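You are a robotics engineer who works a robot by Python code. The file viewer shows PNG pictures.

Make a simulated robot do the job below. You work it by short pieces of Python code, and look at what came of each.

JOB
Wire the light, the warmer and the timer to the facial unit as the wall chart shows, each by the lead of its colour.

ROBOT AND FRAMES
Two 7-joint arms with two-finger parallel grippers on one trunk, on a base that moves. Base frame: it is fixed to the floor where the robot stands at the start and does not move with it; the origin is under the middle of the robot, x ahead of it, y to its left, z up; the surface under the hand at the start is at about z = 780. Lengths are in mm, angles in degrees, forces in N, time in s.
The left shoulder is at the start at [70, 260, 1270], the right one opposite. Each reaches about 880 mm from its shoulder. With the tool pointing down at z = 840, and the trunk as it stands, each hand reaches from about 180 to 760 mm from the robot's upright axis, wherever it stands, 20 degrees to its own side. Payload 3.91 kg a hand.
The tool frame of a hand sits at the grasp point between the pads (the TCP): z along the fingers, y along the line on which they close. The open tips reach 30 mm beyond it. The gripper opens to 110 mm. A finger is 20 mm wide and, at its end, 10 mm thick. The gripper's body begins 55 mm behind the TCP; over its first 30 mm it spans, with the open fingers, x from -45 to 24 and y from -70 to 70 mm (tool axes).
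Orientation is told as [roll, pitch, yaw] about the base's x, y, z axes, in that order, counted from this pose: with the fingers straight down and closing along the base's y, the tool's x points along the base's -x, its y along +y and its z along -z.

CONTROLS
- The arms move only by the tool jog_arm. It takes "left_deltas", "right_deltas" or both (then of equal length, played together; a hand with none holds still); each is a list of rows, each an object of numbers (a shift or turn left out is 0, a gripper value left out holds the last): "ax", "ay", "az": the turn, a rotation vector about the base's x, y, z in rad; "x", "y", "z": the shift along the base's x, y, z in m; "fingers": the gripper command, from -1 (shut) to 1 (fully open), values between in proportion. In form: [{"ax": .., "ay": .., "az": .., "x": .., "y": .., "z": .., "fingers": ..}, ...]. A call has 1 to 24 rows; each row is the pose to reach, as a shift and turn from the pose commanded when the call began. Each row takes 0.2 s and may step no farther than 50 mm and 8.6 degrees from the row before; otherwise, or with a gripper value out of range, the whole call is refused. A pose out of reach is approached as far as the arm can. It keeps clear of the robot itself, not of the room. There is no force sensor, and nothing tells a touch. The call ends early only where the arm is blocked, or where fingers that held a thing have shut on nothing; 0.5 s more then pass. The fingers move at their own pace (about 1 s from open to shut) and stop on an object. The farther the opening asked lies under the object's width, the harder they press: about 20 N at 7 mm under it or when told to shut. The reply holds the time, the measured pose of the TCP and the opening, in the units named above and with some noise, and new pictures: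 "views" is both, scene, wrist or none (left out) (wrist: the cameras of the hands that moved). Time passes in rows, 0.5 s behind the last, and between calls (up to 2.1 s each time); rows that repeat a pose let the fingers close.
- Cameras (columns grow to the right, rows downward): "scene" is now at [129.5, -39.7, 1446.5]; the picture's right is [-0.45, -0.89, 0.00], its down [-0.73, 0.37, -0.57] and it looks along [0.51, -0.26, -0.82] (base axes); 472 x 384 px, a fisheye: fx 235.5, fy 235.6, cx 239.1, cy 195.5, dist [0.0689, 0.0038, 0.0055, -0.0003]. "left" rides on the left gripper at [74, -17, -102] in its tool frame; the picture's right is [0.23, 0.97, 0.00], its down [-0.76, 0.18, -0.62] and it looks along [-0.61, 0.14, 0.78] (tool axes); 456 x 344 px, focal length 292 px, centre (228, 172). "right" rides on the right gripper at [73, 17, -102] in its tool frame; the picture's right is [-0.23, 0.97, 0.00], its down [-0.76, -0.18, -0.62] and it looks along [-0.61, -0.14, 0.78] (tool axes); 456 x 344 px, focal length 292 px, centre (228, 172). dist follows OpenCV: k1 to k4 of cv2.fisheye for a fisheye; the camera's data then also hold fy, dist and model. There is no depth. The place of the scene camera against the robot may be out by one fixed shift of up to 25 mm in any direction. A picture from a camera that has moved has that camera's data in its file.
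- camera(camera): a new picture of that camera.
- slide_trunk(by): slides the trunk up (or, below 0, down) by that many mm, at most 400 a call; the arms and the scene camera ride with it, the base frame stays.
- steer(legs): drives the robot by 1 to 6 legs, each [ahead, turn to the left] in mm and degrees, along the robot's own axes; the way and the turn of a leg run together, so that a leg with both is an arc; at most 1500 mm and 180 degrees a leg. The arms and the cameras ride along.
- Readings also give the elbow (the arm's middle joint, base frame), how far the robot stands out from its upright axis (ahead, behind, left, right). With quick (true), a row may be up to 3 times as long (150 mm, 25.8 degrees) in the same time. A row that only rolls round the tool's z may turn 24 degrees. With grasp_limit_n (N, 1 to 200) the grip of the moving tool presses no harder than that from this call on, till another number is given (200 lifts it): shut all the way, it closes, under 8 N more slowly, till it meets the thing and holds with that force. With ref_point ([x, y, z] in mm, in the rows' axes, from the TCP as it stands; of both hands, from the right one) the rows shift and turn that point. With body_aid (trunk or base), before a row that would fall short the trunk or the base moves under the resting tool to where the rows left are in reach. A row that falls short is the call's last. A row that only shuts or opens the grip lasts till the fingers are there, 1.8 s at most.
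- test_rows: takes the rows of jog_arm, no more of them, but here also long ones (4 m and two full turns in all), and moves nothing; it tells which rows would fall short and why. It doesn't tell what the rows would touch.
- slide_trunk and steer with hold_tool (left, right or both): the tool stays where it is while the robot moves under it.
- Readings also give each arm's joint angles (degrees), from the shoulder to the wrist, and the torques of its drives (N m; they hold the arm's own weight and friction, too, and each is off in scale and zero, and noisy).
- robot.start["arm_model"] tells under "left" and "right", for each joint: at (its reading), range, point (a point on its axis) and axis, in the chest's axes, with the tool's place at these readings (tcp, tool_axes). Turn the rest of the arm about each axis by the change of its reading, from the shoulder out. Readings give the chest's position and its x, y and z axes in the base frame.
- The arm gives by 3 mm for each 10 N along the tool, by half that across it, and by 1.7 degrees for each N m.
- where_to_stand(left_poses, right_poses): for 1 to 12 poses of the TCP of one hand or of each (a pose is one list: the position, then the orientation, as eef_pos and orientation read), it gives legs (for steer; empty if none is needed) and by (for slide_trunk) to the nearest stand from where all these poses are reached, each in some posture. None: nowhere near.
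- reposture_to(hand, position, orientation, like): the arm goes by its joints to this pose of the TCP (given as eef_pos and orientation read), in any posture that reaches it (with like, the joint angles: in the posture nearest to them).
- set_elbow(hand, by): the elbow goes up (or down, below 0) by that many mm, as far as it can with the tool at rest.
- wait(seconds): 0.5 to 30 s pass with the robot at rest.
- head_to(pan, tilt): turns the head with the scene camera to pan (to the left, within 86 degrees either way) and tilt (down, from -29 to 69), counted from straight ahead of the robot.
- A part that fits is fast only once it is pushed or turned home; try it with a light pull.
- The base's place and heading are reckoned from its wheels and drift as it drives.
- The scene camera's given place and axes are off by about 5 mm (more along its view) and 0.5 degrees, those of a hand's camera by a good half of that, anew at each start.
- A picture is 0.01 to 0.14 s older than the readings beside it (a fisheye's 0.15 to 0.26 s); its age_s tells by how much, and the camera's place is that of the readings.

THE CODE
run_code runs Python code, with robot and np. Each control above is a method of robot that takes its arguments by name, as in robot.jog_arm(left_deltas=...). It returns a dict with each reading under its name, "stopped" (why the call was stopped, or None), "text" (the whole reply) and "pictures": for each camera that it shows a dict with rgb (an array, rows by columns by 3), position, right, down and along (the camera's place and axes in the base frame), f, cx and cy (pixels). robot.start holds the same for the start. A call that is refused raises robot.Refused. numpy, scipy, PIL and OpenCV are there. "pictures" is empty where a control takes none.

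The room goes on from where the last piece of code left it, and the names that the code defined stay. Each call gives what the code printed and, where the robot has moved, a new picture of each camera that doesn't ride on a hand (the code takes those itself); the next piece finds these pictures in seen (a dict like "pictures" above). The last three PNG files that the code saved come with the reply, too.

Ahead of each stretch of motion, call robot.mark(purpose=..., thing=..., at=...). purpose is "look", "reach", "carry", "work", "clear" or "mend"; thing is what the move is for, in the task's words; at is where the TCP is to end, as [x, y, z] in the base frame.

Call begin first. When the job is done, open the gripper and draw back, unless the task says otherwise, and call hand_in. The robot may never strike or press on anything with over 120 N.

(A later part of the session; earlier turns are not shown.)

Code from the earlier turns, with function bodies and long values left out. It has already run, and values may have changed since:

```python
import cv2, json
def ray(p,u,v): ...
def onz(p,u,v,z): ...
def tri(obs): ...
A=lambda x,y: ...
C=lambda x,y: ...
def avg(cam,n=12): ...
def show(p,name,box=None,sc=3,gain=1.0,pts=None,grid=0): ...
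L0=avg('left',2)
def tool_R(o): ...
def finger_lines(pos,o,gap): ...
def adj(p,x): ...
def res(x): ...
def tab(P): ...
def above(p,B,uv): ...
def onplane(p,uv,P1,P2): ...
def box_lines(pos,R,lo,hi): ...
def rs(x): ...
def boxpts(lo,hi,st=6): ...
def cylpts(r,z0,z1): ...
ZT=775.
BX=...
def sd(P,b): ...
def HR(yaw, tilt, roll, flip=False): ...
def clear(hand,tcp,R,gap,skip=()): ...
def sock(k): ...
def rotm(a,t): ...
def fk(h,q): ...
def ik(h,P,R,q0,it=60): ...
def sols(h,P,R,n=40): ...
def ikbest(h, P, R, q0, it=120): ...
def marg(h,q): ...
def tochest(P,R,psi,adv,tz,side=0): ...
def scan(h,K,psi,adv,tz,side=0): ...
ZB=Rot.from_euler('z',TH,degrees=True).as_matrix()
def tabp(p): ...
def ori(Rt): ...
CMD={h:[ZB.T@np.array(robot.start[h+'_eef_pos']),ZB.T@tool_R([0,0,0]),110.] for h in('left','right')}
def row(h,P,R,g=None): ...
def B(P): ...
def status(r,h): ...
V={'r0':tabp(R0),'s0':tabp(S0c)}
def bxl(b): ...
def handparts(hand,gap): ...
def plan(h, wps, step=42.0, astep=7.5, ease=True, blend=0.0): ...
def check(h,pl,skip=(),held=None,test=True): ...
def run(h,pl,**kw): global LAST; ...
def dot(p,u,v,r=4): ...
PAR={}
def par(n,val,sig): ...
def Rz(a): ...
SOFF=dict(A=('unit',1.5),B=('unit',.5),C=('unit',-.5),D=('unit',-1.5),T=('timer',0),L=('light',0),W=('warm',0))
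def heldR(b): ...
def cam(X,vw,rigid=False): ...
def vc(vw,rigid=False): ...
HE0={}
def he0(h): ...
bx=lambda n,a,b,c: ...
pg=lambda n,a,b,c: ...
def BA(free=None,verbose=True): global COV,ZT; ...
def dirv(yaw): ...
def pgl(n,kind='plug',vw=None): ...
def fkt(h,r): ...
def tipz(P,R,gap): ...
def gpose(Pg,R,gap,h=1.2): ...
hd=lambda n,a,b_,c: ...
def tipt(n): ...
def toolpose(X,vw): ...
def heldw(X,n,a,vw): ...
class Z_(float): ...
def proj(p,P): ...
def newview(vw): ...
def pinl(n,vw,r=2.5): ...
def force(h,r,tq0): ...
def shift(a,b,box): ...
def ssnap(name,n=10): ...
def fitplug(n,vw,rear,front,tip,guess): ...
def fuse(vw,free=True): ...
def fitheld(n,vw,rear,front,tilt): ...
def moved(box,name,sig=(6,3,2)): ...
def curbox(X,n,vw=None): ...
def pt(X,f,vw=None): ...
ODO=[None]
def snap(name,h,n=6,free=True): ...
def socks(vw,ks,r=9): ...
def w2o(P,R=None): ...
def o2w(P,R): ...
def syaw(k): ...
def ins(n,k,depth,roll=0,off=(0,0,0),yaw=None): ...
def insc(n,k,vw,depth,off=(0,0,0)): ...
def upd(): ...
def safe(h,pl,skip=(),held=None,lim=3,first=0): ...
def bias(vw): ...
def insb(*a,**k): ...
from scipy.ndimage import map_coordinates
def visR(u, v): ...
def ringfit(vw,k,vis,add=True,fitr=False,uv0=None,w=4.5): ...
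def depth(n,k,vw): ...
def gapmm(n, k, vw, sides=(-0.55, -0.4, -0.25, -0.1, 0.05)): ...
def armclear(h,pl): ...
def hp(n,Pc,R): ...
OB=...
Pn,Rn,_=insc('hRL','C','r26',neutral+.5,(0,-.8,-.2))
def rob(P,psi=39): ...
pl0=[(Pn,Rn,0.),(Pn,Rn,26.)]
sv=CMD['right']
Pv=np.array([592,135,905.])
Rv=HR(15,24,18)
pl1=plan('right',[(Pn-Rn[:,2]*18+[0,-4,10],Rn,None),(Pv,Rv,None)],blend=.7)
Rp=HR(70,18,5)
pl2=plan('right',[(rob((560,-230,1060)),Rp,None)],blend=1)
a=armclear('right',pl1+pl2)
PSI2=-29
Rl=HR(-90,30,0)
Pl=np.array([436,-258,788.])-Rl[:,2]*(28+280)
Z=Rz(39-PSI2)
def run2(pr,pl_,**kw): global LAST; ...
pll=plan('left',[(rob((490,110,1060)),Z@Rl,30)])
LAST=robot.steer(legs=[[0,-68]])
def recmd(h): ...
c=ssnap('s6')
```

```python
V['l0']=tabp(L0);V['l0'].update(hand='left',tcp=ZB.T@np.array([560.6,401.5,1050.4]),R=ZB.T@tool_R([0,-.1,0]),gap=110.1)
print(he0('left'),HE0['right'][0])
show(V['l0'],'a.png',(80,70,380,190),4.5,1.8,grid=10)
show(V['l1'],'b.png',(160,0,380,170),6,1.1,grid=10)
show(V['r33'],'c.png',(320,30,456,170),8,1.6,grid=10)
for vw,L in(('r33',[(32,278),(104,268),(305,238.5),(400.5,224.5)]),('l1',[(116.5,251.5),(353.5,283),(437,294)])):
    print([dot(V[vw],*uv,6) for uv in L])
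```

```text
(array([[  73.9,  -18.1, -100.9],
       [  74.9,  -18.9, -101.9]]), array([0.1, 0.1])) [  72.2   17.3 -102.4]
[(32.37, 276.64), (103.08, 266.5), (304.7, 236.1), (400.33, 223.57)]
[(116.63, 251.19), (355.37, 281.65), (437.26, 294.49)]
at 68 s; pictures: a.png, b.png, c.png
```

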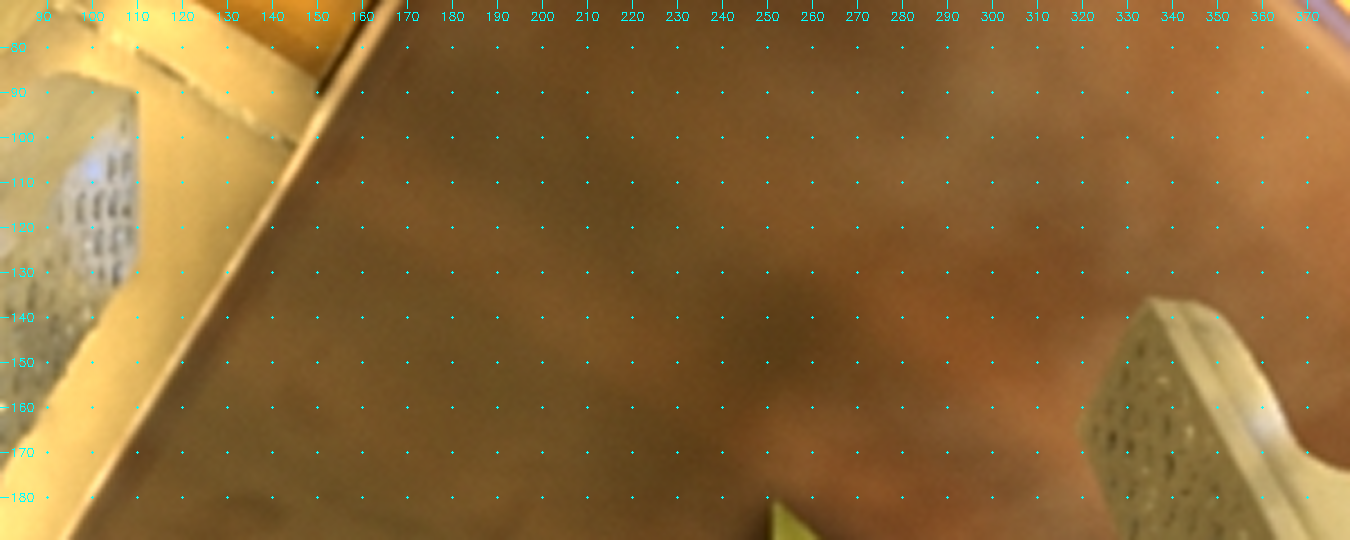

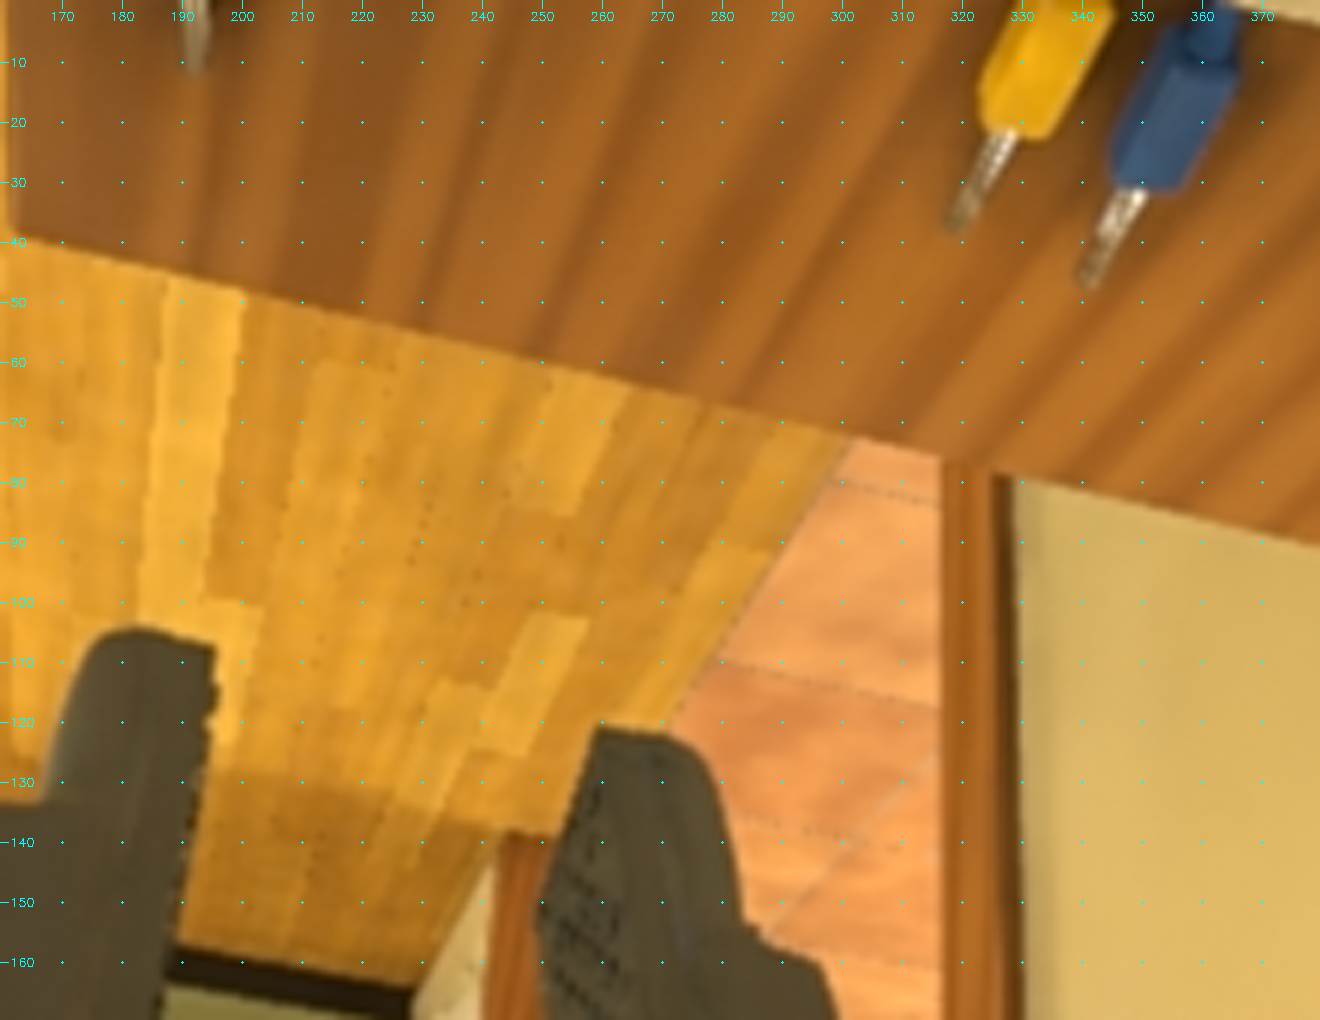

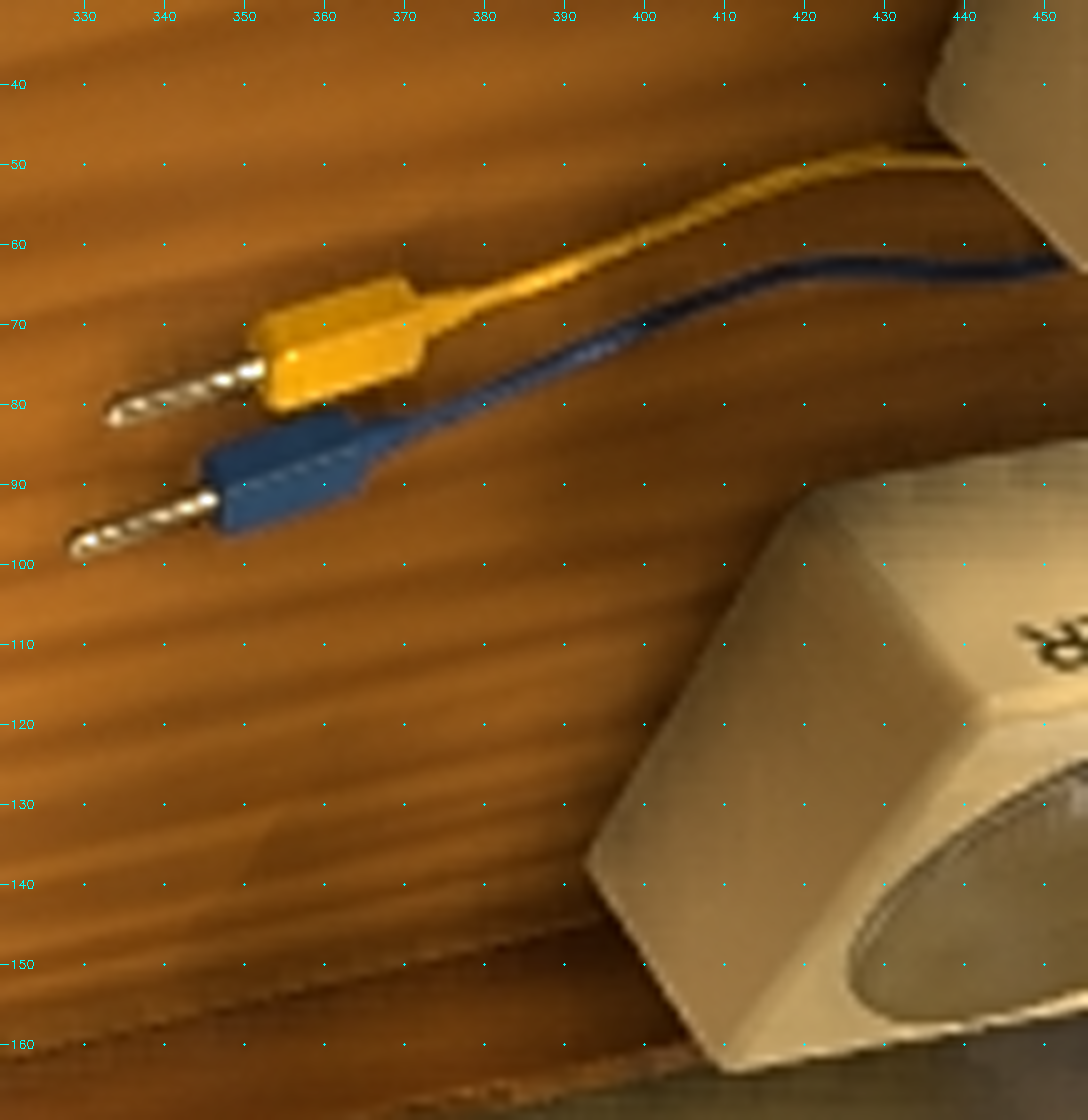

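```python
def screw(vw,u,v):
    g=np.asarray(V[vw]['rgb'],np.float32).mean(2);pts=[]
    for a in np.linspace(0,2*np.pi,48,endpoint=False):
        r=np.arange(1.5,8,.1);f=lambda o:map_coordinates(g,[v+(r+o)*np.sin(a),u+(r+o)*np.cos(a)],order=1);gr=f(.7)-f(-.7);i=gr.argmax();pts.append([u+r[i]*np.cos(a),v+r[i]*np.sin(a)])
    return cv2.fitEllipse(np.array(pts,np.float32))[0]
par('scr',[22,-61,22,42],[10,10,10,10])
_pt1=pt
def pt(X,f,vw=None):
    if not isinstance(f,str) and f[0]=='tool' and f[1]=='scr':
        v=V[vw];s_=X['scr'];return v['tcp']+v['R']@[s_[0],np.sign(f[2])*s_[1+abs(f[2])],s_[1]]
    return _pt1(X,f,vw)
for vw,L in(('r1',{-2:(32,278),-1:(104,268),1:(305,238.5),2:(400.5,224.5)}),('l1',{-1:(116.5,251.5),1:(353.5,283),2:(437,294)})):
    for i,uv in L.items():s_=screw(vw,*uv);print(np.round(s_,1));OB.append((vw,('tool','scr',i),*s_,.5))
OB+=[('l0',('fin',1,-1),110,90,.6),('l0',('fin',1,1),335,135.6,.5),('l0',('fin',-1,1),319,164,.8),('l1',('fin',1,-1),195.5,107.3,.5),('l1',('fin',1,1),258.7,120.6,.5),('l1',('fin',-1,1),248.7,152.5,.8)]
OB+=[('l1',pg('RR2',2,0,0),192.2,10.8,.6),('l1',pg('YR2',2,0,0),318.8,37.6,.6),('l1',pg('BR2',2,0,0),340.7,46.8,.6),('l1',pg('YR2',1,0,1),329.3,22.2,.6),('l1',pg('BR2',1,0,1),351.3,31.5,.6),('l1',pg('BR2',-1,0,1),361.5,11.3,.6),
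('r33',pg('YR2',2,0,0),332.8,81.5,.6),('r33',pg('BR2',2,0,0),328.2,98.1,.6),('r33',pg('YR2',0,0,0),361.7,72.4,.6),('r33',pg('BR2',0,0,0),355,88.5,.6),('r33',bx('light',1,-1,0),435.3,42,1.5),('r33',bx('warm',0,-1,0),421.5,90.5,1.2),('r33',bx('warm',1,-1,0),392.7,137,1.2),('r33',bx('warm',1,-1,1),410.5,163.5,1.2)]
BA(verbose=['he_left','he_right','scr','odo2','RR2','YR2','BR2','light','warm','fin','zt']);upd()
def gsearch(n,tilts,dys=(0,),rolls=(0,),gap=22):
    b=PAR[n]
    for t in tilts:
        print(n,t,[(dy,r,clear('left',gpose(pt(PAR,pg(n,0,0,0))-dirv(b[2])*1.5,HR(b[2]+dy,t,r),gap),HR(b[2]+dy,t,r),gap,('table',))) for dy in dys for r in rolls])
gsearch('RR2',(24,28,32));gsearch('BR2',(10,15,20));gsearch('YR2',(8,12),(0,-12),(0,-8))
def isearch(k,tilts,rolls):
    for t in tilts:
        yw=syaw(k);print(k,t,[(r,min(clear('left',pt(PAR,k)-dirv(yw)*s_-HR(yw,t,r)[:,2]*27,HR(yw,t,r),16,(SOFF[k][0],)) for s_ in(16,33,51))) for r in rolls])
isearch('L',(24,28,32),(0,-30));isearch('W',(10,13,16,19),(-20,-30,-40,-50));isearch('T',(8,12,16),(0,-10,-20))
```

```text
[ 32.8 277.8]
[104.5 267.7]
[304.6 237.3]
[399.1 224. ]
[116.3 252.6]
[353.8 283.9]
[436.5 293.8]
he_right [1.4, -2.86, -8.57, 0.18, 0.08, 0.13] +- [0.3 0.4 0.5 0.1 0.1 0.1]
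he_left [3.71, -0.85, 2.65, 0.02, -0.29, 0.29] +- [0.3 0.5 0.5 0.1 0.1 0.1]
zt [780.79] +- [0.7]
light [474.15, -82.69, 3.19, 127.41, 108.78, 148.74] +- [1.2 1.  0.6 1.5 1.6 1.8]
warm [686.82, -69.55, -5.04, 118.73, 127.77, 71.89] +- [0.9 0.8 0.5 1.3 1.7 1.5]
fin [9.54, 0.98, 29.9] +- [0.1 0.1 0.6]
odo2 [-0.66, -1.34, -0.27] +- [2.2 4.3 0.4]
RR2 [438.37, -258.68, -90.46] +- [12.4  2.3 15.8]
BR2 [632.27, -255.46, -81.26] +- [2.3 1.7 1. ]
YR2 [601.46, -250.72, -85.36] +- [2.4 1.7 1.5]
scr [22.59, -63.75, 25.43, 46.2] +- [0.4 0.6 0.2 0.4]
rms {'r1': 0.6, 'r2': 0.5, 's0': 0.4, 's1': 0.4, 'r0': 0.6, 'r3': 0.7, 'r4': 0.5, 'r5': 0.3, 'r6': 0.2, 'r7': 0.3, 'r15': 0.5, 'r16': 0.6, 'r11': 0.2, 'r12': 0.5, 'r17': 0.1, 'r18': 0.3, 'r19': 0.3, 'r20': 0.5, 'r21': 0.2, 'r22': 0.3, 'r23': 0.1, 'r24': 0.6, 'r25': 0.6, 'r26': 0.2, 'r27': 0.3, 'r28': 0.1, 'r32': 0.2, 'l1': 0.5, 'l0': 0.9, 'r33': 0.5}
RR2 24 [(0, 0, (12.9, 'light', 'wrist'))]
RR2 28 [(0, 0, (5.3, 'light', 'wrist'))]
RR2 32 [(0, 0, (0.7, 'light', 'wrist'))]
BR2 10 [(0, 0, (-0.3, 'light', 'cam'))]
BR2 15 [(0, 0, (-7.3, 'light', 'cam'))]
BR2 20 [(0, 0, (-8.2, 'light', 'cam'))]
YR2 8 [(0, 0, (-8.1, 'light', 'cam')), (0, -8, (-4.5, 'light', 'cam')), (-12, 0, (-3.9, 'light', 'cam')), (-12, -8, (13.2, 'light', 'cam'))]
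YR2 12 [(0, 0, (-15.0, 'light', 'cam')), (0, -8, (-11.5, 'light', 'cam')), (-12, 0, (-2.3, 'light', 'cam')), (-12, -8, (12.8, 'light', 'cam'))]
L 24 [(0, (11.0, 'light', 'motor')), (-30, (11.0, 'light', 'motor'))]
L 28 [(0, (17.9, 'light', 'motor')), (-30, (17.9, 'light', 'motor'))]
L 32 [(0, (24.9, 'light', 'motor')), (-30, (21.4, 'table', 'fing'))]
W 10 [(-20, (-13.8, 'light', 'cam')), (-30, (-11.0, 'light', 'cam')), (-40, (-1.7, 'light', 'cam')), (-50, (9.3, 'shelf', 'wrist'))]
W 13 [(-20, (-17.5, 'light', 'cam')), (-30, (-14.1, 'light', 'cam')), (-40, (-4.4, 'light', 'cam')), (-50, (11.6, 'light', 'cam'))]
W 16 [(-20, (-22.4, 'light', 'cam')), (-30, (-18.7, 'light', 'cam')), (-40, (-7.2, 'light', 'cam')), (-50, (6.5, 'light', 'body'))]
W 19 [(-20, (-25.7, 'light', 'cam')), (-30, (-22.6, 'light', 'cam')), (-40, (-10.3, 'light', 'cam')), (-50, (0.6, 'light', 'body'))]
T 8 [(0, (12.7, 'timer', 'rail')), (-10, (5.3, 'timer', 'rail')), (-20, (3.5, 'timer', 'rail'))]
T 12 [(0, (16.0, 'timer', 'rail')), (-10, (10.5, 'timer', 'rail')), (-20, (9.4, 'timer', 'rail'))]
T 16 [(0, (20.2, 'timer', 'rail')), (-10, (16.1, 'timer', 'rail')), (-20, (12.4, 'timer', 'motor'))]
at 68 s; pictures: none, as the robot has not moved
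```

```python
Rg=HR(-84,26,0);G=gpose(np.array([434,-258,ZT+7.3]),Rg,26)
pl=plan('left',[(*w2o(G-Rg[:,2]*150+[0,-10,0],Rg),None),(*w2o(G-Rg[:,2]*45,Rg),None)],blend=1)
print(armclear('left',pl))
if safe('left',pl,lim=8):
    run('left',pl);p=snap('l2','left')
    show(vc('l2'),'a.png',None,2.8,1.1,pts=pgl('RR2')+pgl('BR2')+pgl('YR2'),grid=20);show(p,'b.png',(170,20,290,160),8,1.1,grid=10)
```

```text
((108, 'light', 6), array([  79.,   14., -113.,  101.,  -42.,  -27.,  112.]))
rows 7 min clear [((11.6, 'light', 'body'), 6), ((13.0, 'light', 'body'), 5), ((18.9, 'light', 'rail'), 4)]
every row is in reach
t 69.9 stop None | tab [ 432.1 -223.6  851. ] err [-0.3 -0.7 -2.6] rot err [ 0.  -0.1  0.2] gap 29.5
 q [78.8, 14.2, -112.6, 101.2, -42.0, -27.3, 111.7] tq [28.72, -2.04, 9.41, 3.04, 1.25, -0.27, 0.01] elbow [ 537.6   75.1 1183.8] chest [1.4, 0.2, 1270.0] [-0.8, -2.6, -52.4]
l2 cam/read/cmd [array([ 1.5, -0.7,  0.4]), array([-0.7, -0.8, -2. ]), array([0., 0., 0.])]
at 70 s; pictures: scene, a.png, b.png
```

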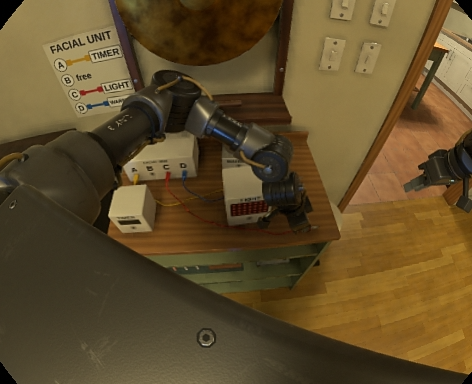

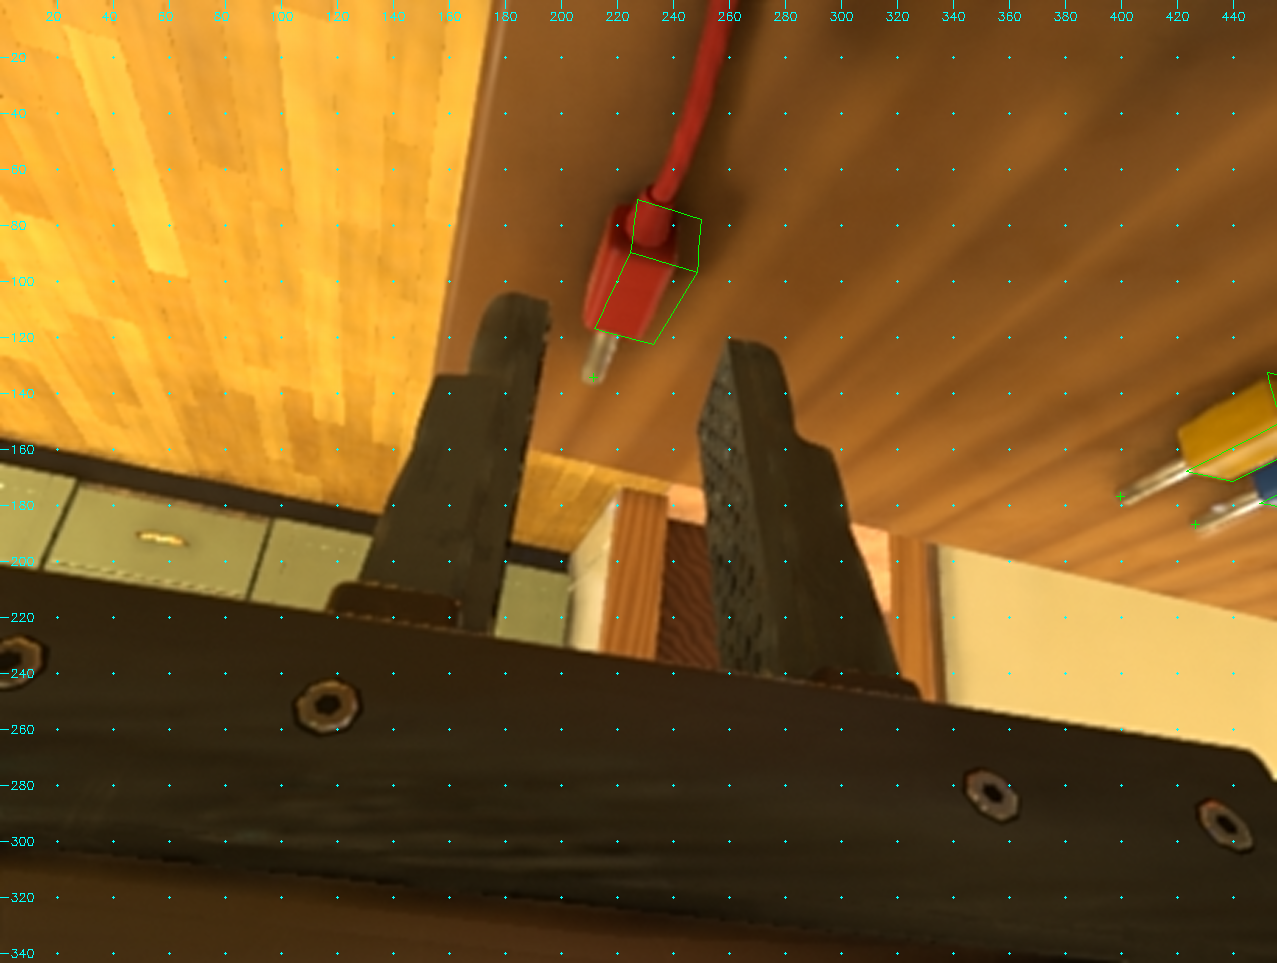

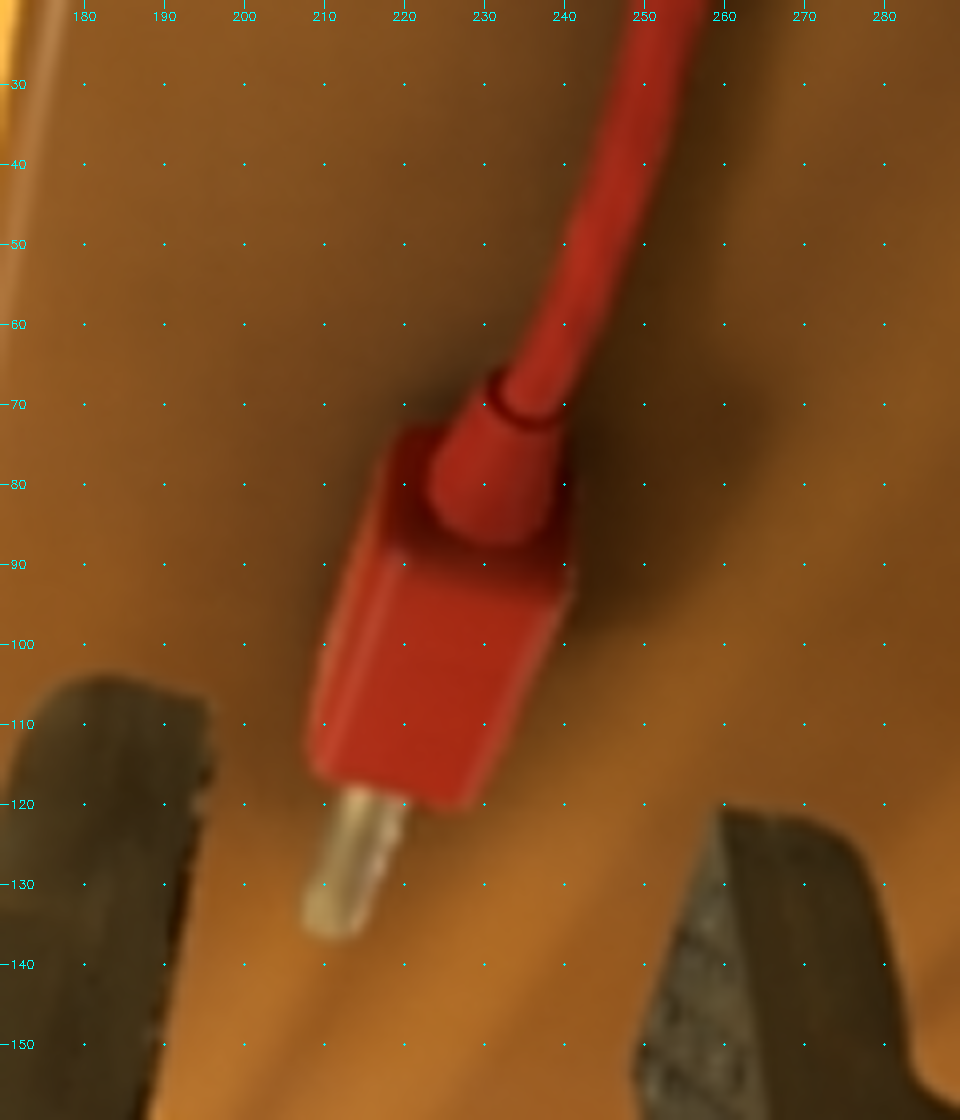

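```python
OB+=[('l2',pg('RR2',-1,0,1),229.3,91.3,.6),('l2',pg('RR2',1,0,1),218.5,119,.6),('l2',pg('RR2',2,0,0),210.8,134.6,.6),('l2',pg('YR2',2,0,0),399.5,178,1),('l2',pg('BR2',2,0,0),427,188.3,1)]
he0('left');BA(verbose=['RR2','odo2','he_left','zt']);print(bias('l2'))
b=PAR['RR2'];Rg=HR(b[2],26,0);G=gpose(pt(PAR,pg('RR2',0,0,0))-dirv(b[2])*.5,Rg,26,1.3)
pl=plan('left',[(*w2o(G,Rg),24)],step=18,ease=False)+[(*w2o(G,Rg),0.)]
if safe('left',pl,skip=('table',),lim=6):
    run('left',pl);p=snap('l3','left');show(p,'a.png',None,2.8,1.1,grid=20);show(p,'b.png',(180,80,270,200),9,1.2,grid=10)
```

```text
he_left [3.15, -1.67, 2.84, 0.05, -0.28, 0.32] +- [0.3 0.4 0.5 0.1 0.1 0.1]
zt [780.8] +- [0.7]
odo2 [0.13, -1.47, -0.28] +- [2.2 4.3 0.4]
RR2 [434.93, -258.05, -86.44] +- [2.4 2.2 0.7]
rms {'r1': 0.6, 'r2': 0.5, 's0': 0.4, 's1': 0.4, 'r0': 0.6, 'r3': 0.7, 'r4': 0.6, 'r5': 0.3, 'r6': 0.2, 'r7': 0.3, 'r15': 0.5, 'r16': 0.6, 'r11': 0.2, 'r12': 0.4, 'r17': 0.1, 'r18': 0.3, 'r19': 0.3, 'r20': 0.5, 'r21': 0.2, 'r22': 0.3, 'r23': 0.1, 'r24': 0.6, 'r25': 0.6, 'r26': 0.2, 'r27': 0.3, 'r28': 0.1, 'r32': 0.2, 'l1': 0.5, 'l0': 0.8, 'r33': 0.5, 'l2': 0.3}
[-0.  -0.5 -1.9]
rows 4 min clear [((15.5, 'light', 'wrist'), 2), ((15.5, 'light', 'wrist'), 3), ((16.0, 'light', 'body'), 0)]
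every row is in reach
t 71.6 stop None | tab [ 435.8 -240.9  812.2] err [ 0.6  0.8 -1. ] rot err [ 0.3  0.1 -0.2] gap 14.0
 q [74.5, 11.7, -113.7, 92.2, -37.4, -24.1, 103.0] tq [28.16, -2.53, 9.27, 2.72, 1.21, -0.11, -0.03] elbow [ 524.5   64.  1159.1] chest [1.3, -0.1, 1270.0] [-0.8, -2.6, -52.4]
l3 cam/read/cmd [array([1. , 0.1, 0. ]), array([1. , 0.6, 0.2]), array([0., 0., 0.])]
at 72 s; pictures: scene, a.png, b.png
```

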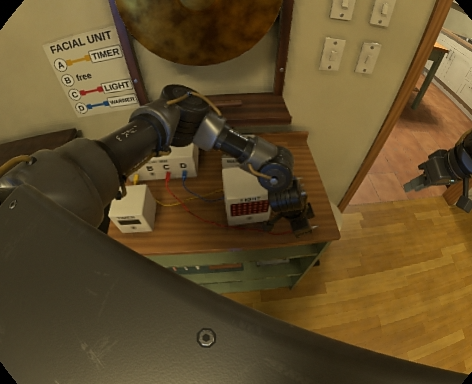

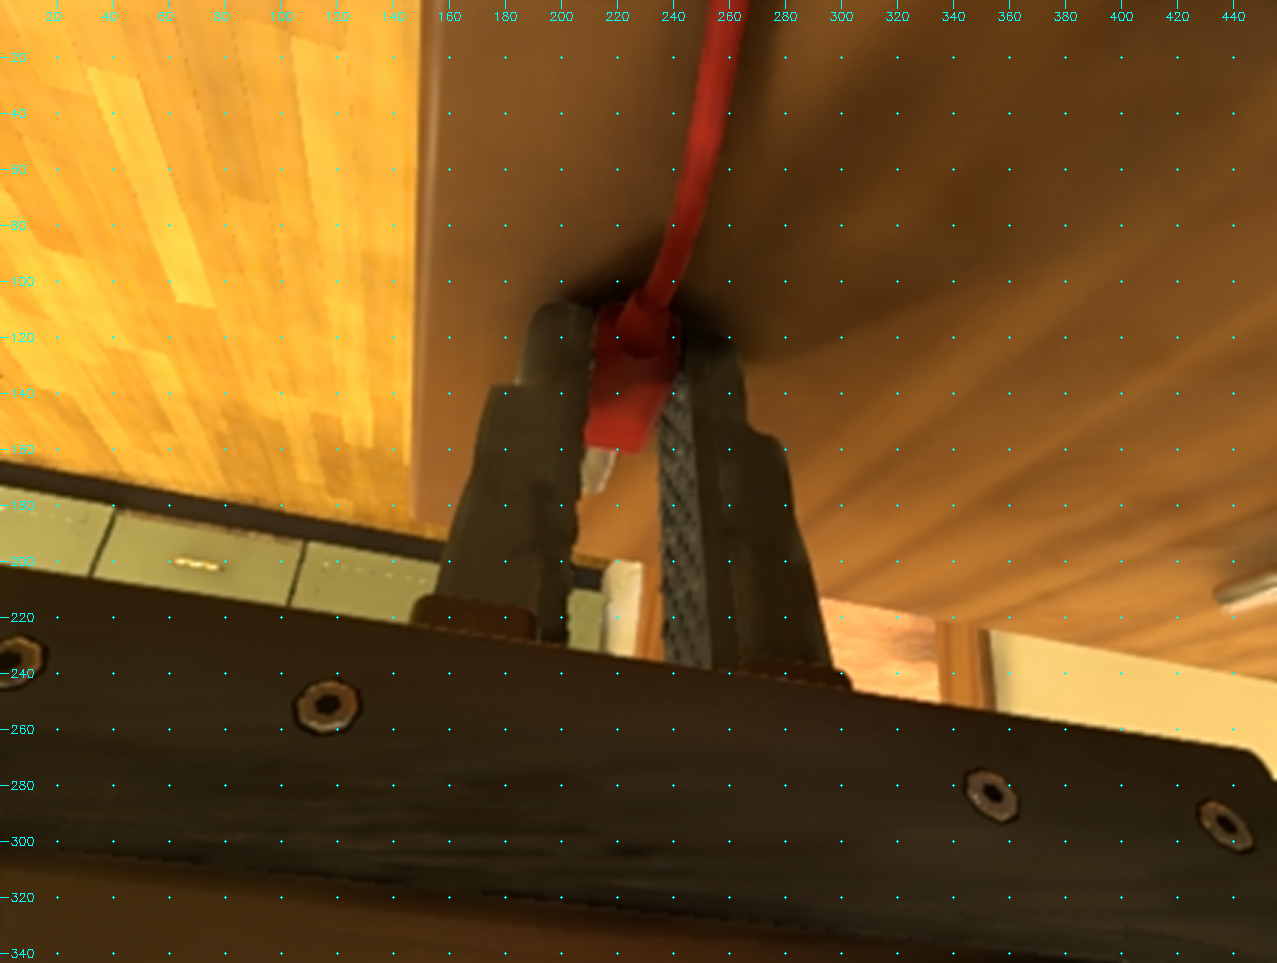

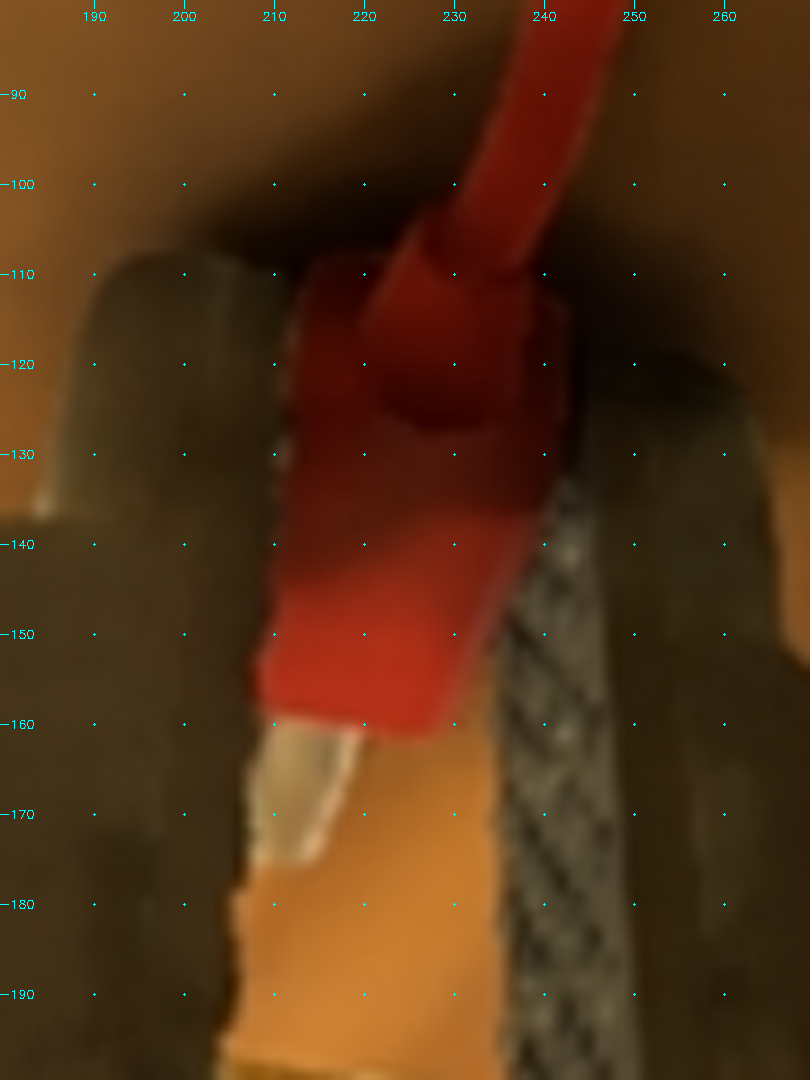

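```python
fitheld('hRR','l3',(226.5,130),(216.3,160),26)
OB=[(o[0],o[1],o[2],o[3],1.5) if (o[0]=='l3' and o[1][:3]==('held','hRR',-1)) else o for o in OB]+[('l3',hd('hRR',2,0,0),210.6,173.3,.5)]
he0('left');BA(verbose=['hRR'])
show(vc('l3',True),'c.png',(190,90,260,200),10,1.5,pts=pgl('hRR','held','l3')+pinl('hRR','l3'))
for roll in(-25,-35,-45):
    P1,R1=ins('hRR','L',-14,roll,(0,-9,5))
    pl=plan('left',[hp('hRR',(428,-250,812),HR(-78,26,0)),hp('hRR',(415,-175,826),HR(-40,26,roll*.4)),(P1,R1,None)],blend=1)
    ex=[ins('hRR','L',d,roll)+(0,) for d in(-4,15,31)]
    print(roll,armclear('left',pl),armclear('left',pl+ex)[0]);safe('left',pl+ex,held=16,skip=('light',))
```

```text
hRR [-1.55, -0.1, 27.84, 25.51, 0.24, 0.36] +- [0.9 0.2 1.1 0.3 0.4 1. ]
rms {'r1': 0.6, 'r2': 0.5, 's0': 0.4, 's1': 0.4, 'r0': 0.6, 'r3': 0.7, 'r4': 0.6, 'r5': 0.3, 'r6': 0.2, 'r7': 0.3, 'r15': 0.5, 'r16': 0.6, 'r11': 0.2, 'r12': 0.4, 'r17': 0.1, 'r18': 0.3, 'r19': 0.3, 'r20': 0.5, 'r21': 0.2, 'r22': 0.3, 'r23': 0.1, 'r24': 0.6, 'r25': 0.6, 'r26': 0.2, 'r27': 0.3, 'r28': 0.1, 'r32': 0.2, 'l1': 0.5, 'l0': 0.8, 'r33': 0.5, 'l2': 0.3, 'l3': 0.7}
-25 ((73, 'light', 10), array([  1.,   5., -18., 126., -84., -90., 141.])) (69, 'light', 16)
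rows 17 min clear [((11.2, 'table', 'fing'), 0), ((13.0, 'light', 'motor'), 16), ((14.6, 'light', 'body'), 1)]
left hand would fall short: row 9, 10, 11, 12, 13, 14, 15, 16, 17 (row 9: joint 5, 7 at its end (1 is at the shoulder); short by 5.0 mm and 3.0 degrees; another posture of the arm reaches the last pose; with body_aid the robot looks for a place from which the rows are in reach)
-35 ((78, 'light', 0), array([  63.,   31., -118.,  126.,  -10.,  -74.,  159.])) (78, 'light', 0)
rows 17 min clear [((11.6, 'table', 'fing'), 0), ((13.1, 'light', 'motor'), 16), ((13.6, 'light', 'body'), 3)]
left hand would fall short: row 13 (row 13: the arm can't take that pose from this posture; short by 4.0 mm and 2.0 degrees; another posture of the arm reaches the last pose; with body_aid the robot looks for a place from which the rows are in reach)
-45 ((56, 'timer', 14), array([  30.,   37., -103.,  126.,   62.,  -57.,   86.])) (56, 'timer', 14)
rows 18 min clear [((10.8, 'light', 'body'), 3), ((11.3, 'light', 'body'), 4), ((11.3, 'table', 'fing'), 0)]
every row is in reach
at 72 s; pictures: scene, c.png
```

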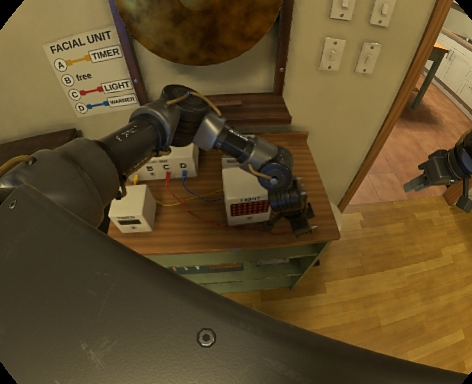

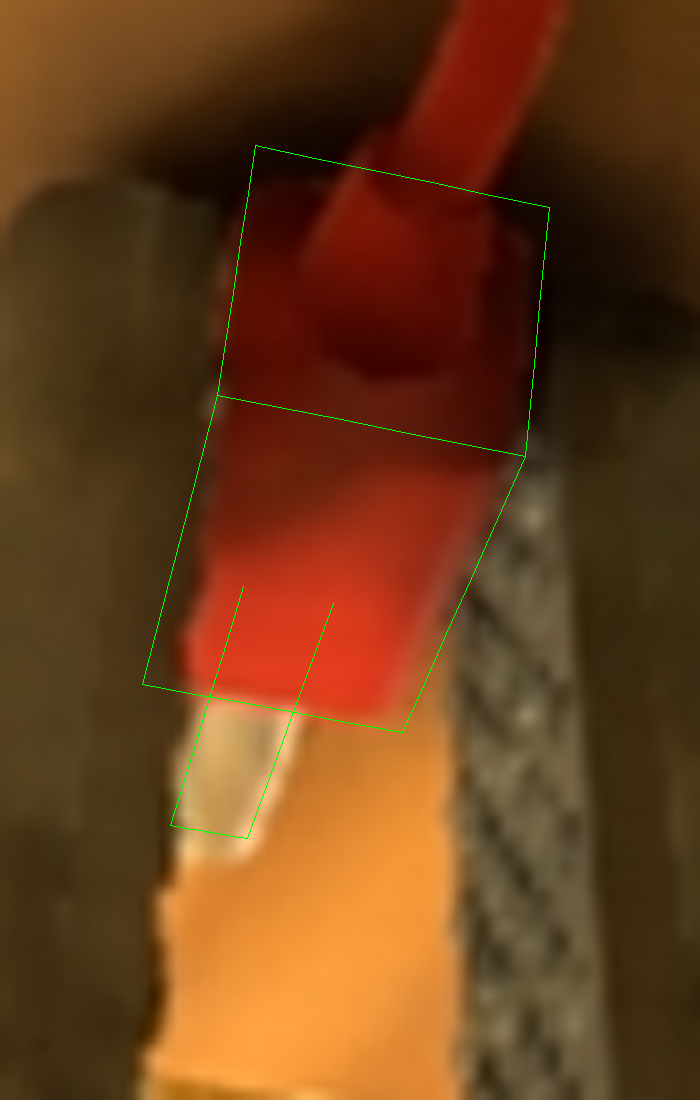

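```python
def jtraj(h,pl):
    q=np.array(LAST[h+'_joint angles']);Cx=ZB.T@np.array(LAST['chest axes']).T;c0=ZB.T@np.array(LAST['chest position']);Q=[q]
    for P,R,g in pl:
        q2=ik(h,Cx.T@(P-c0),Cx.T@R,Q[-1],100)
        if q2 is None:return 'fail at %d'%len(Q)
        Q.append(q2)
    Q=np.array(Q);return 'step %d margin %s end %s'%(np.abs(np.diff(Q,axis=0)).max(),min(marg(h,q) for q in Q[1:]),Q[-1].round())
for roll in(-35,-40,-45):
  for fr in(.6,.8,1):
    P1,R1=ins('hRR','L',-14,roll,(0,-8,6))
    pl=plan('left',[hp('hRR',(424,-250,815),HR(-74,26,-3)),hp('hRR',(410,-200,830),HR(-36,26,roll*fr)),(P1,R1,None)],blend=1)
    ex=[ins('hRR','L',d,roll)+(0,) for d in(-4,15,31)]
    print(roll,fr,jtraj('left',pl+ex),armclear('left',pl+ex)[0],min(clear('left',*o2w(P,R),16,('light',)) for P,R,g in pl+ex))
```

```text
-35 0.6 fail at 13 (74, 'light', 0) (8.8, 'table', 'fing')
-35 0.8 step 63 margin (0, 5) end [  44.   42. -102.  124.   22.  -69.  122.] (44, 'timer', 13) (8.9, 'table', 'fing')
-35 1 step 47 margin (0, 5) end [  44.   42. -102.  124.   22.  -69.  122.] (44, 'timer', 14) (6.2, 'light', 'body')
-40 0.6 step 31 margin (12, 5) end [  47.   42. -114.  124.   40.  -62.  115.] (54, 'timer', 14) (8.4, 'table', 'fing')
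-40 0.8 step 28 margin (16, 4) end [  40.   43. -104.  124.   36.  -62.  112.] (52, 'timer', 14) (8.0, 'light', 'body')
-40 1 step 26 margin (16, 4) end [ 36.  43. -99. 124.  33. -62. 110.] (39, 'light', 8) (3.4, 'light', 'body')
-45 0.6 step 22 margin (17, 4) end [  37.   44. -104.  123.   41.  -55.  109.] (57, 'timer', 14) (8.5, 'table', 'fing')
-45 0.8 step 19 margin (17, 4) end [ 34.  44. -98. 123.  38. -55. 107.] (46, 'light', 8) (5.7, 'light', 'body')
-45 1 step 18 margin (17, 4) end [ 32.  44. -95. 123.  37. -54. 107.] (33, 'light', 8) (1.3, 'light', 'body')
at 72 s; pictures: none, as the robot has not moved
```

```python
P1,R1=ins('hRR','L',-15,-45,(0,-7,7))
pl=plan('left',[hp('hRR',(423,-250,815),HR(-74,26,-3)),hp('hRR',(406,-200,830),HR(-36,26,-30)),(P1,R1,None)],blend=1,astep=6.5)
robot.mark(purpose='carry',thing='plug of the red lead to the light',at=B(ins('hRR','L',0,-45)[0]))
print(jtraj('left',pl),armclear('left',pl))
if safe('left',pl,held=16,lim=7,first=1):
    run('left',pl);p=snap('l4','left')
    show(vc('l4'),'a.png',None,2.8,1.1,pts=[pt(PAR,k) for k in 'L']+bxl(BX['light']),grid=20);show(p,'b.png',(180,90,270,210),9,1.3,grid=10)
```

```text
step 18 margin (17, 4) end [ 26.  37. -99. 127.  60. -57.  84.] ((56, 'light', 10), array([ 26.,  37., -99., 127.,  60., -57.,  84.]))
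rows 17 min clear [((12.6, 'light', 'body'), 5), ((13.3, 'light', 'body'), 4), ((15.9, 'light', 'body'), 6)]
every row is in reach
t 75.6 stop None | tab [400.7 -70.9 841.3] err [0.3 1.3 1.2] rot err [0.2 0.2 0.1] gap 13.9
 q [26.4, 37.4, -98.7, 127.1, 59.6, -57.4, 84.0] tq [12.08, 1.04, 5.24, 8.83, 0.54, 0.87, 0.04] elbow [404.2 311.2 980.7] chest [1.4, 0.0, 1269.6] [-0.8, -2.6, -52.4]
l4 cam/read/cmd [array([-0.3,  0.9,  1.5]), array([0.5, 1. , 2.2]), array([0., 0., 0.])]
at 76 s; pictures: scene, a.png, b.png
```

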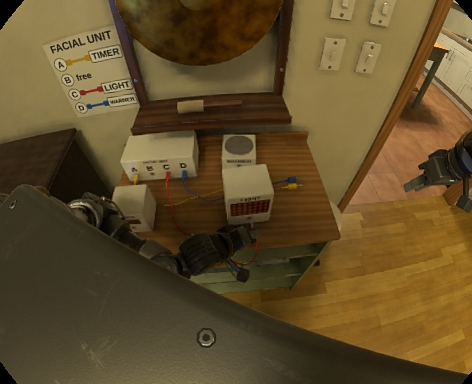

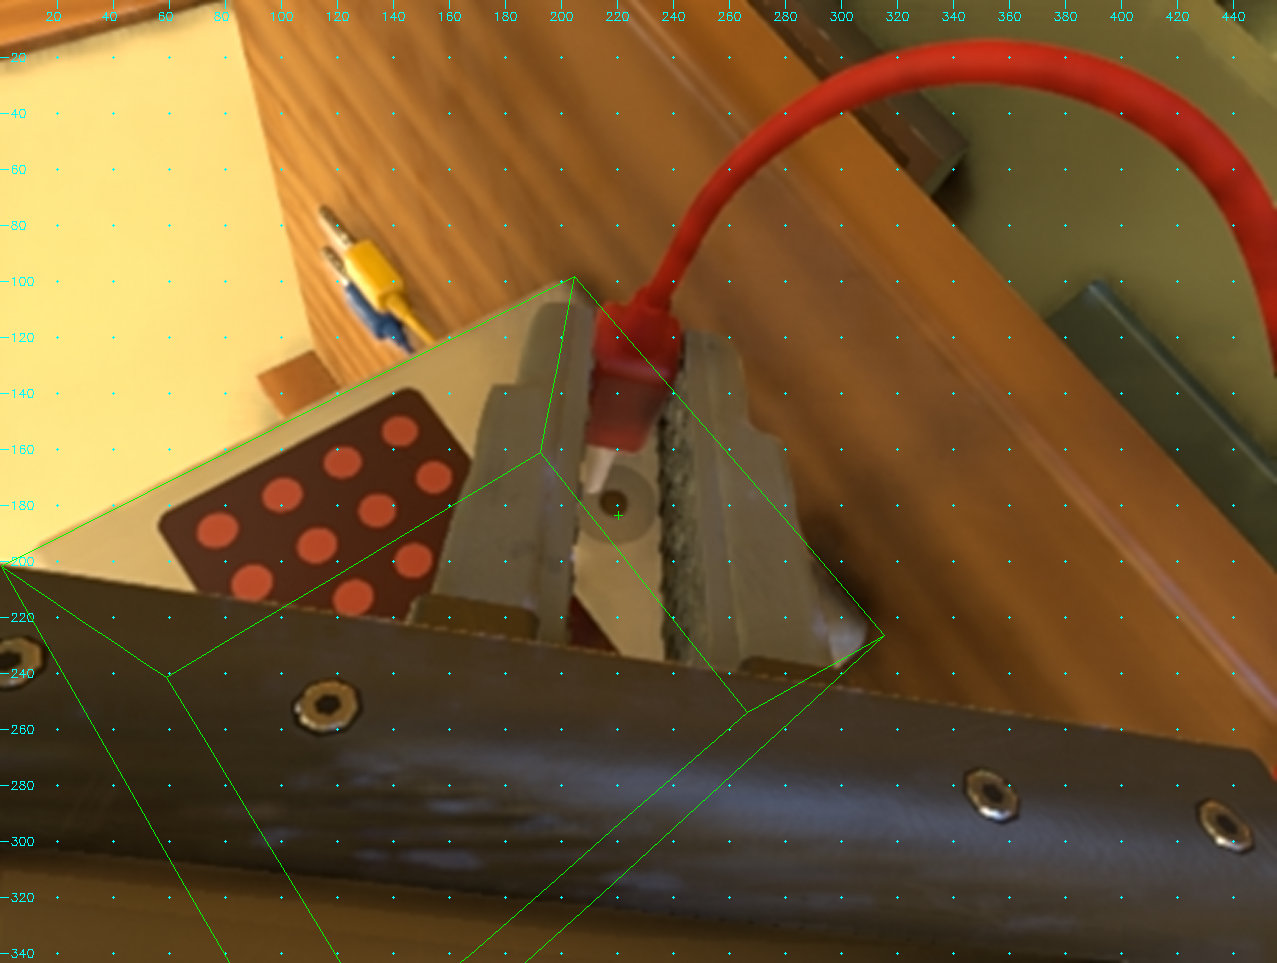

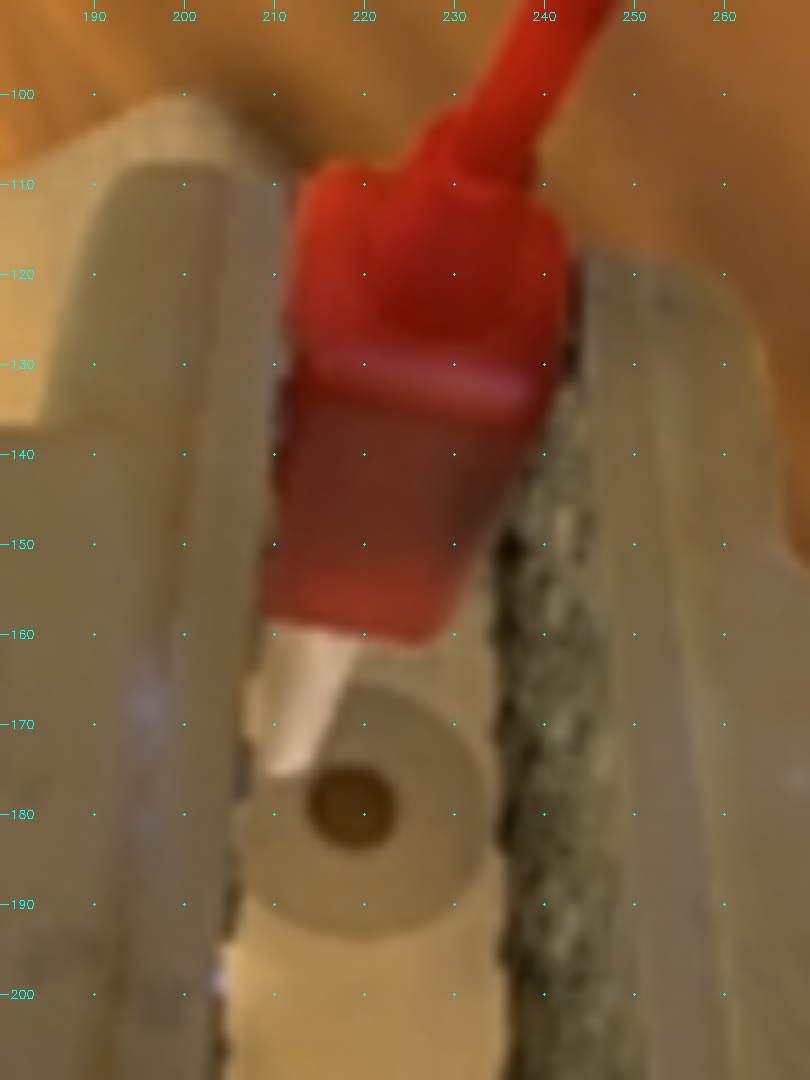

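```python
visL=lambda u,v:(v<200+u*.155-3)and((209-(v-160)*.07<u<232.5 and (v>178 or (u>221 and v>163))) or u<173-(v-137)*.3 or u>281+(v-157)*.2)
ringfit('l4','L',visL,uv0=(218.5,179.3));ringfit('l4','L',visL,False,True,uv0=(218.5,179.3))
OB+=[('l4',pg('YR2',2,0,0),114.3,73.7,1),('l4',pg('BR2',2,0,0),115.8,88.7,1),('l4',pg('YR2',0,0,0),133,97.3,1),('l4',bx('light',0,-1,0),201,99.5,1.5),('l4',bx('light',0,1,0),309.5,226,2),('l4',hd('hRR',-1,0,1),226.3,131.5,.8)]
he0('left');BA(verbose=['hRR','odo2','light','dL','he_left']);print(heldw(PAR,'hRR',2,'l4')-pt(PAR,'L'),bias('l4'));ringfit('l4','L',visL,False,True)
robot.mark(purpose='work',thing='plug of the red lead into the light',at=B(insc('hRR','L','l4',31)[0]))
pl=[insc('hRR','L','l4',-9,(0,-1,1.5)),insc('hRR','L','l4',-4.5)]
if safe('left',pl,held=16,skip=('light',)):
    run('left',pl);p=snap('l5','left',free=False);show(vc('l5'),'b.png',(180,90,270,210),9,1.3,pts=[pt(PAR,'L')],grid=10)
    ringfit('l5','L',visL);BA(verbose=['hRR']);print(heldw(PAR,'hRR',2,'l5')-pt(PAR,'L'))
```

```text
l4 L n 32 shift [-2.  -4.3] r 11.03 rms 0.11
l4 L n 32 shift [-1.7 -4.1] r 10.81 rms 0.07
he_left [3.14, -1.61, 2.75, 0.05, -0.3, 0.31] +- [0.2 0.4 0.5 0.1 0.1 0.1]
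light [474.77, -82.83, 3.4, 127.88, 107.81, 148.57] +- [1.1 0.9 0.5 1.2 1.5 1.8]
dL [-0.16, -0.25, -0.42] +- [0.9 0.7 0.7]
odo2 [0.26, 1.7, -0.44] +- [1.5 3.2 0.3]
hRR [-1.61, -0.16, 27.82, 25.44, 0.31, 0.43] +- [0.8 0.2 1.1 0.3 0.3 1. ]
rms {'r1': 0.6, 'r2': 0.5, 's0': 0.4, 's1': 0.4, 'r0': 0.6, 'r3': 0.7, 'r4': 0.6, 'r5': 0.3, 'r6': 0.2, 'r7': 0.3, 'r15': 0.5, 'r16': 0.6, 'r11': 0.2, 'r12': 0.4, 'r17': 0.1, 'r18': 0.3, 'r19': 0.3, 'r20': 0.5, 'r21': 0.2, 'r22': 0.3, 'r23': 0.1, 'r24': 0.6, 'r25': 0.6, 'r26': 0.2, 'r27': 0.3, 'r28': 0.1, 'r32': 0.2, 'l1': 0.5, 'l0': 0.8, 'r33': 0.5, 'l2': 0.3, 'l3': 0.7, 'l4': 0.6}
[-15.5  -3.5   7.9] [0.1 1.1 0.6]
l4 L n 32 shift [0.3 0. ] r 10.95 rms 0.08
rows 2 min clear [((18.7, 'table', 'fing'), 1), ((20.2, 'table', 'fing'), 0)]
every row is in reach
t 76.5 stop None | tab [412.  -67.5 831.6] err [ 0.7  1.4 -0.6] rot err [0.2 0.2 0.1] gap 13.9
 q [28.9, 39.6, -99.9, 124.9, 53.1, -56.1, 92.5] tq [13.29, 2.04, 5.08, 8.59, 0.86, 0.85, 0.01] elbow [417.6 318.7 996.2] chest [1.3, 0.1, 1269.6] [-0.8, -2.6, -52.4]
l5 cam/read/cmd [array([-0.4, -1. ,  1.3]), array([0., 0., 0.])]
l5 L n 27 shift [-0.8 -1.1] r 11.03 rms 0.1
hRR [-1.62, -0.16, 27.79, 25.44, 0.31, 0.43] +- [0.8 0.2 1.1 0.3 0.3 1. ]
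rms {'r1': 0.6, 'r2': 0.5, 's0': 0.4, 's1': 0.4, 'r0': 0.6, 'r3': 0.7, 'r4': 0.6, 'r5': 0.3, 'r6': 0.2, 'r7': 0.3, 'r15': 0.5, 'r16': 0.6, 'r11': 0.2, 'r12': 0.4, 'r17': 0.1, 'r18': 0.3, 'r19': 0.3, 'r20': 0.5, 'r21': 0.2, 'r22': 0.3, 'r23': 0.1, 'r24': 0.6, 'r25': 0.6, 'r26': 0.2, 'r27': 0.3, 'r28': 0.1, 'r32': 0.2, 'l1': 0.5, 'l0': 0.8, 'r33': 0.5, 'l2': 0.3, 'l3': 0.7, 'l4': 0.6, 'l5': 0.3}
[-4.2 -0.4 -0.8]
at 77 s; pictures: scene, b.png
```

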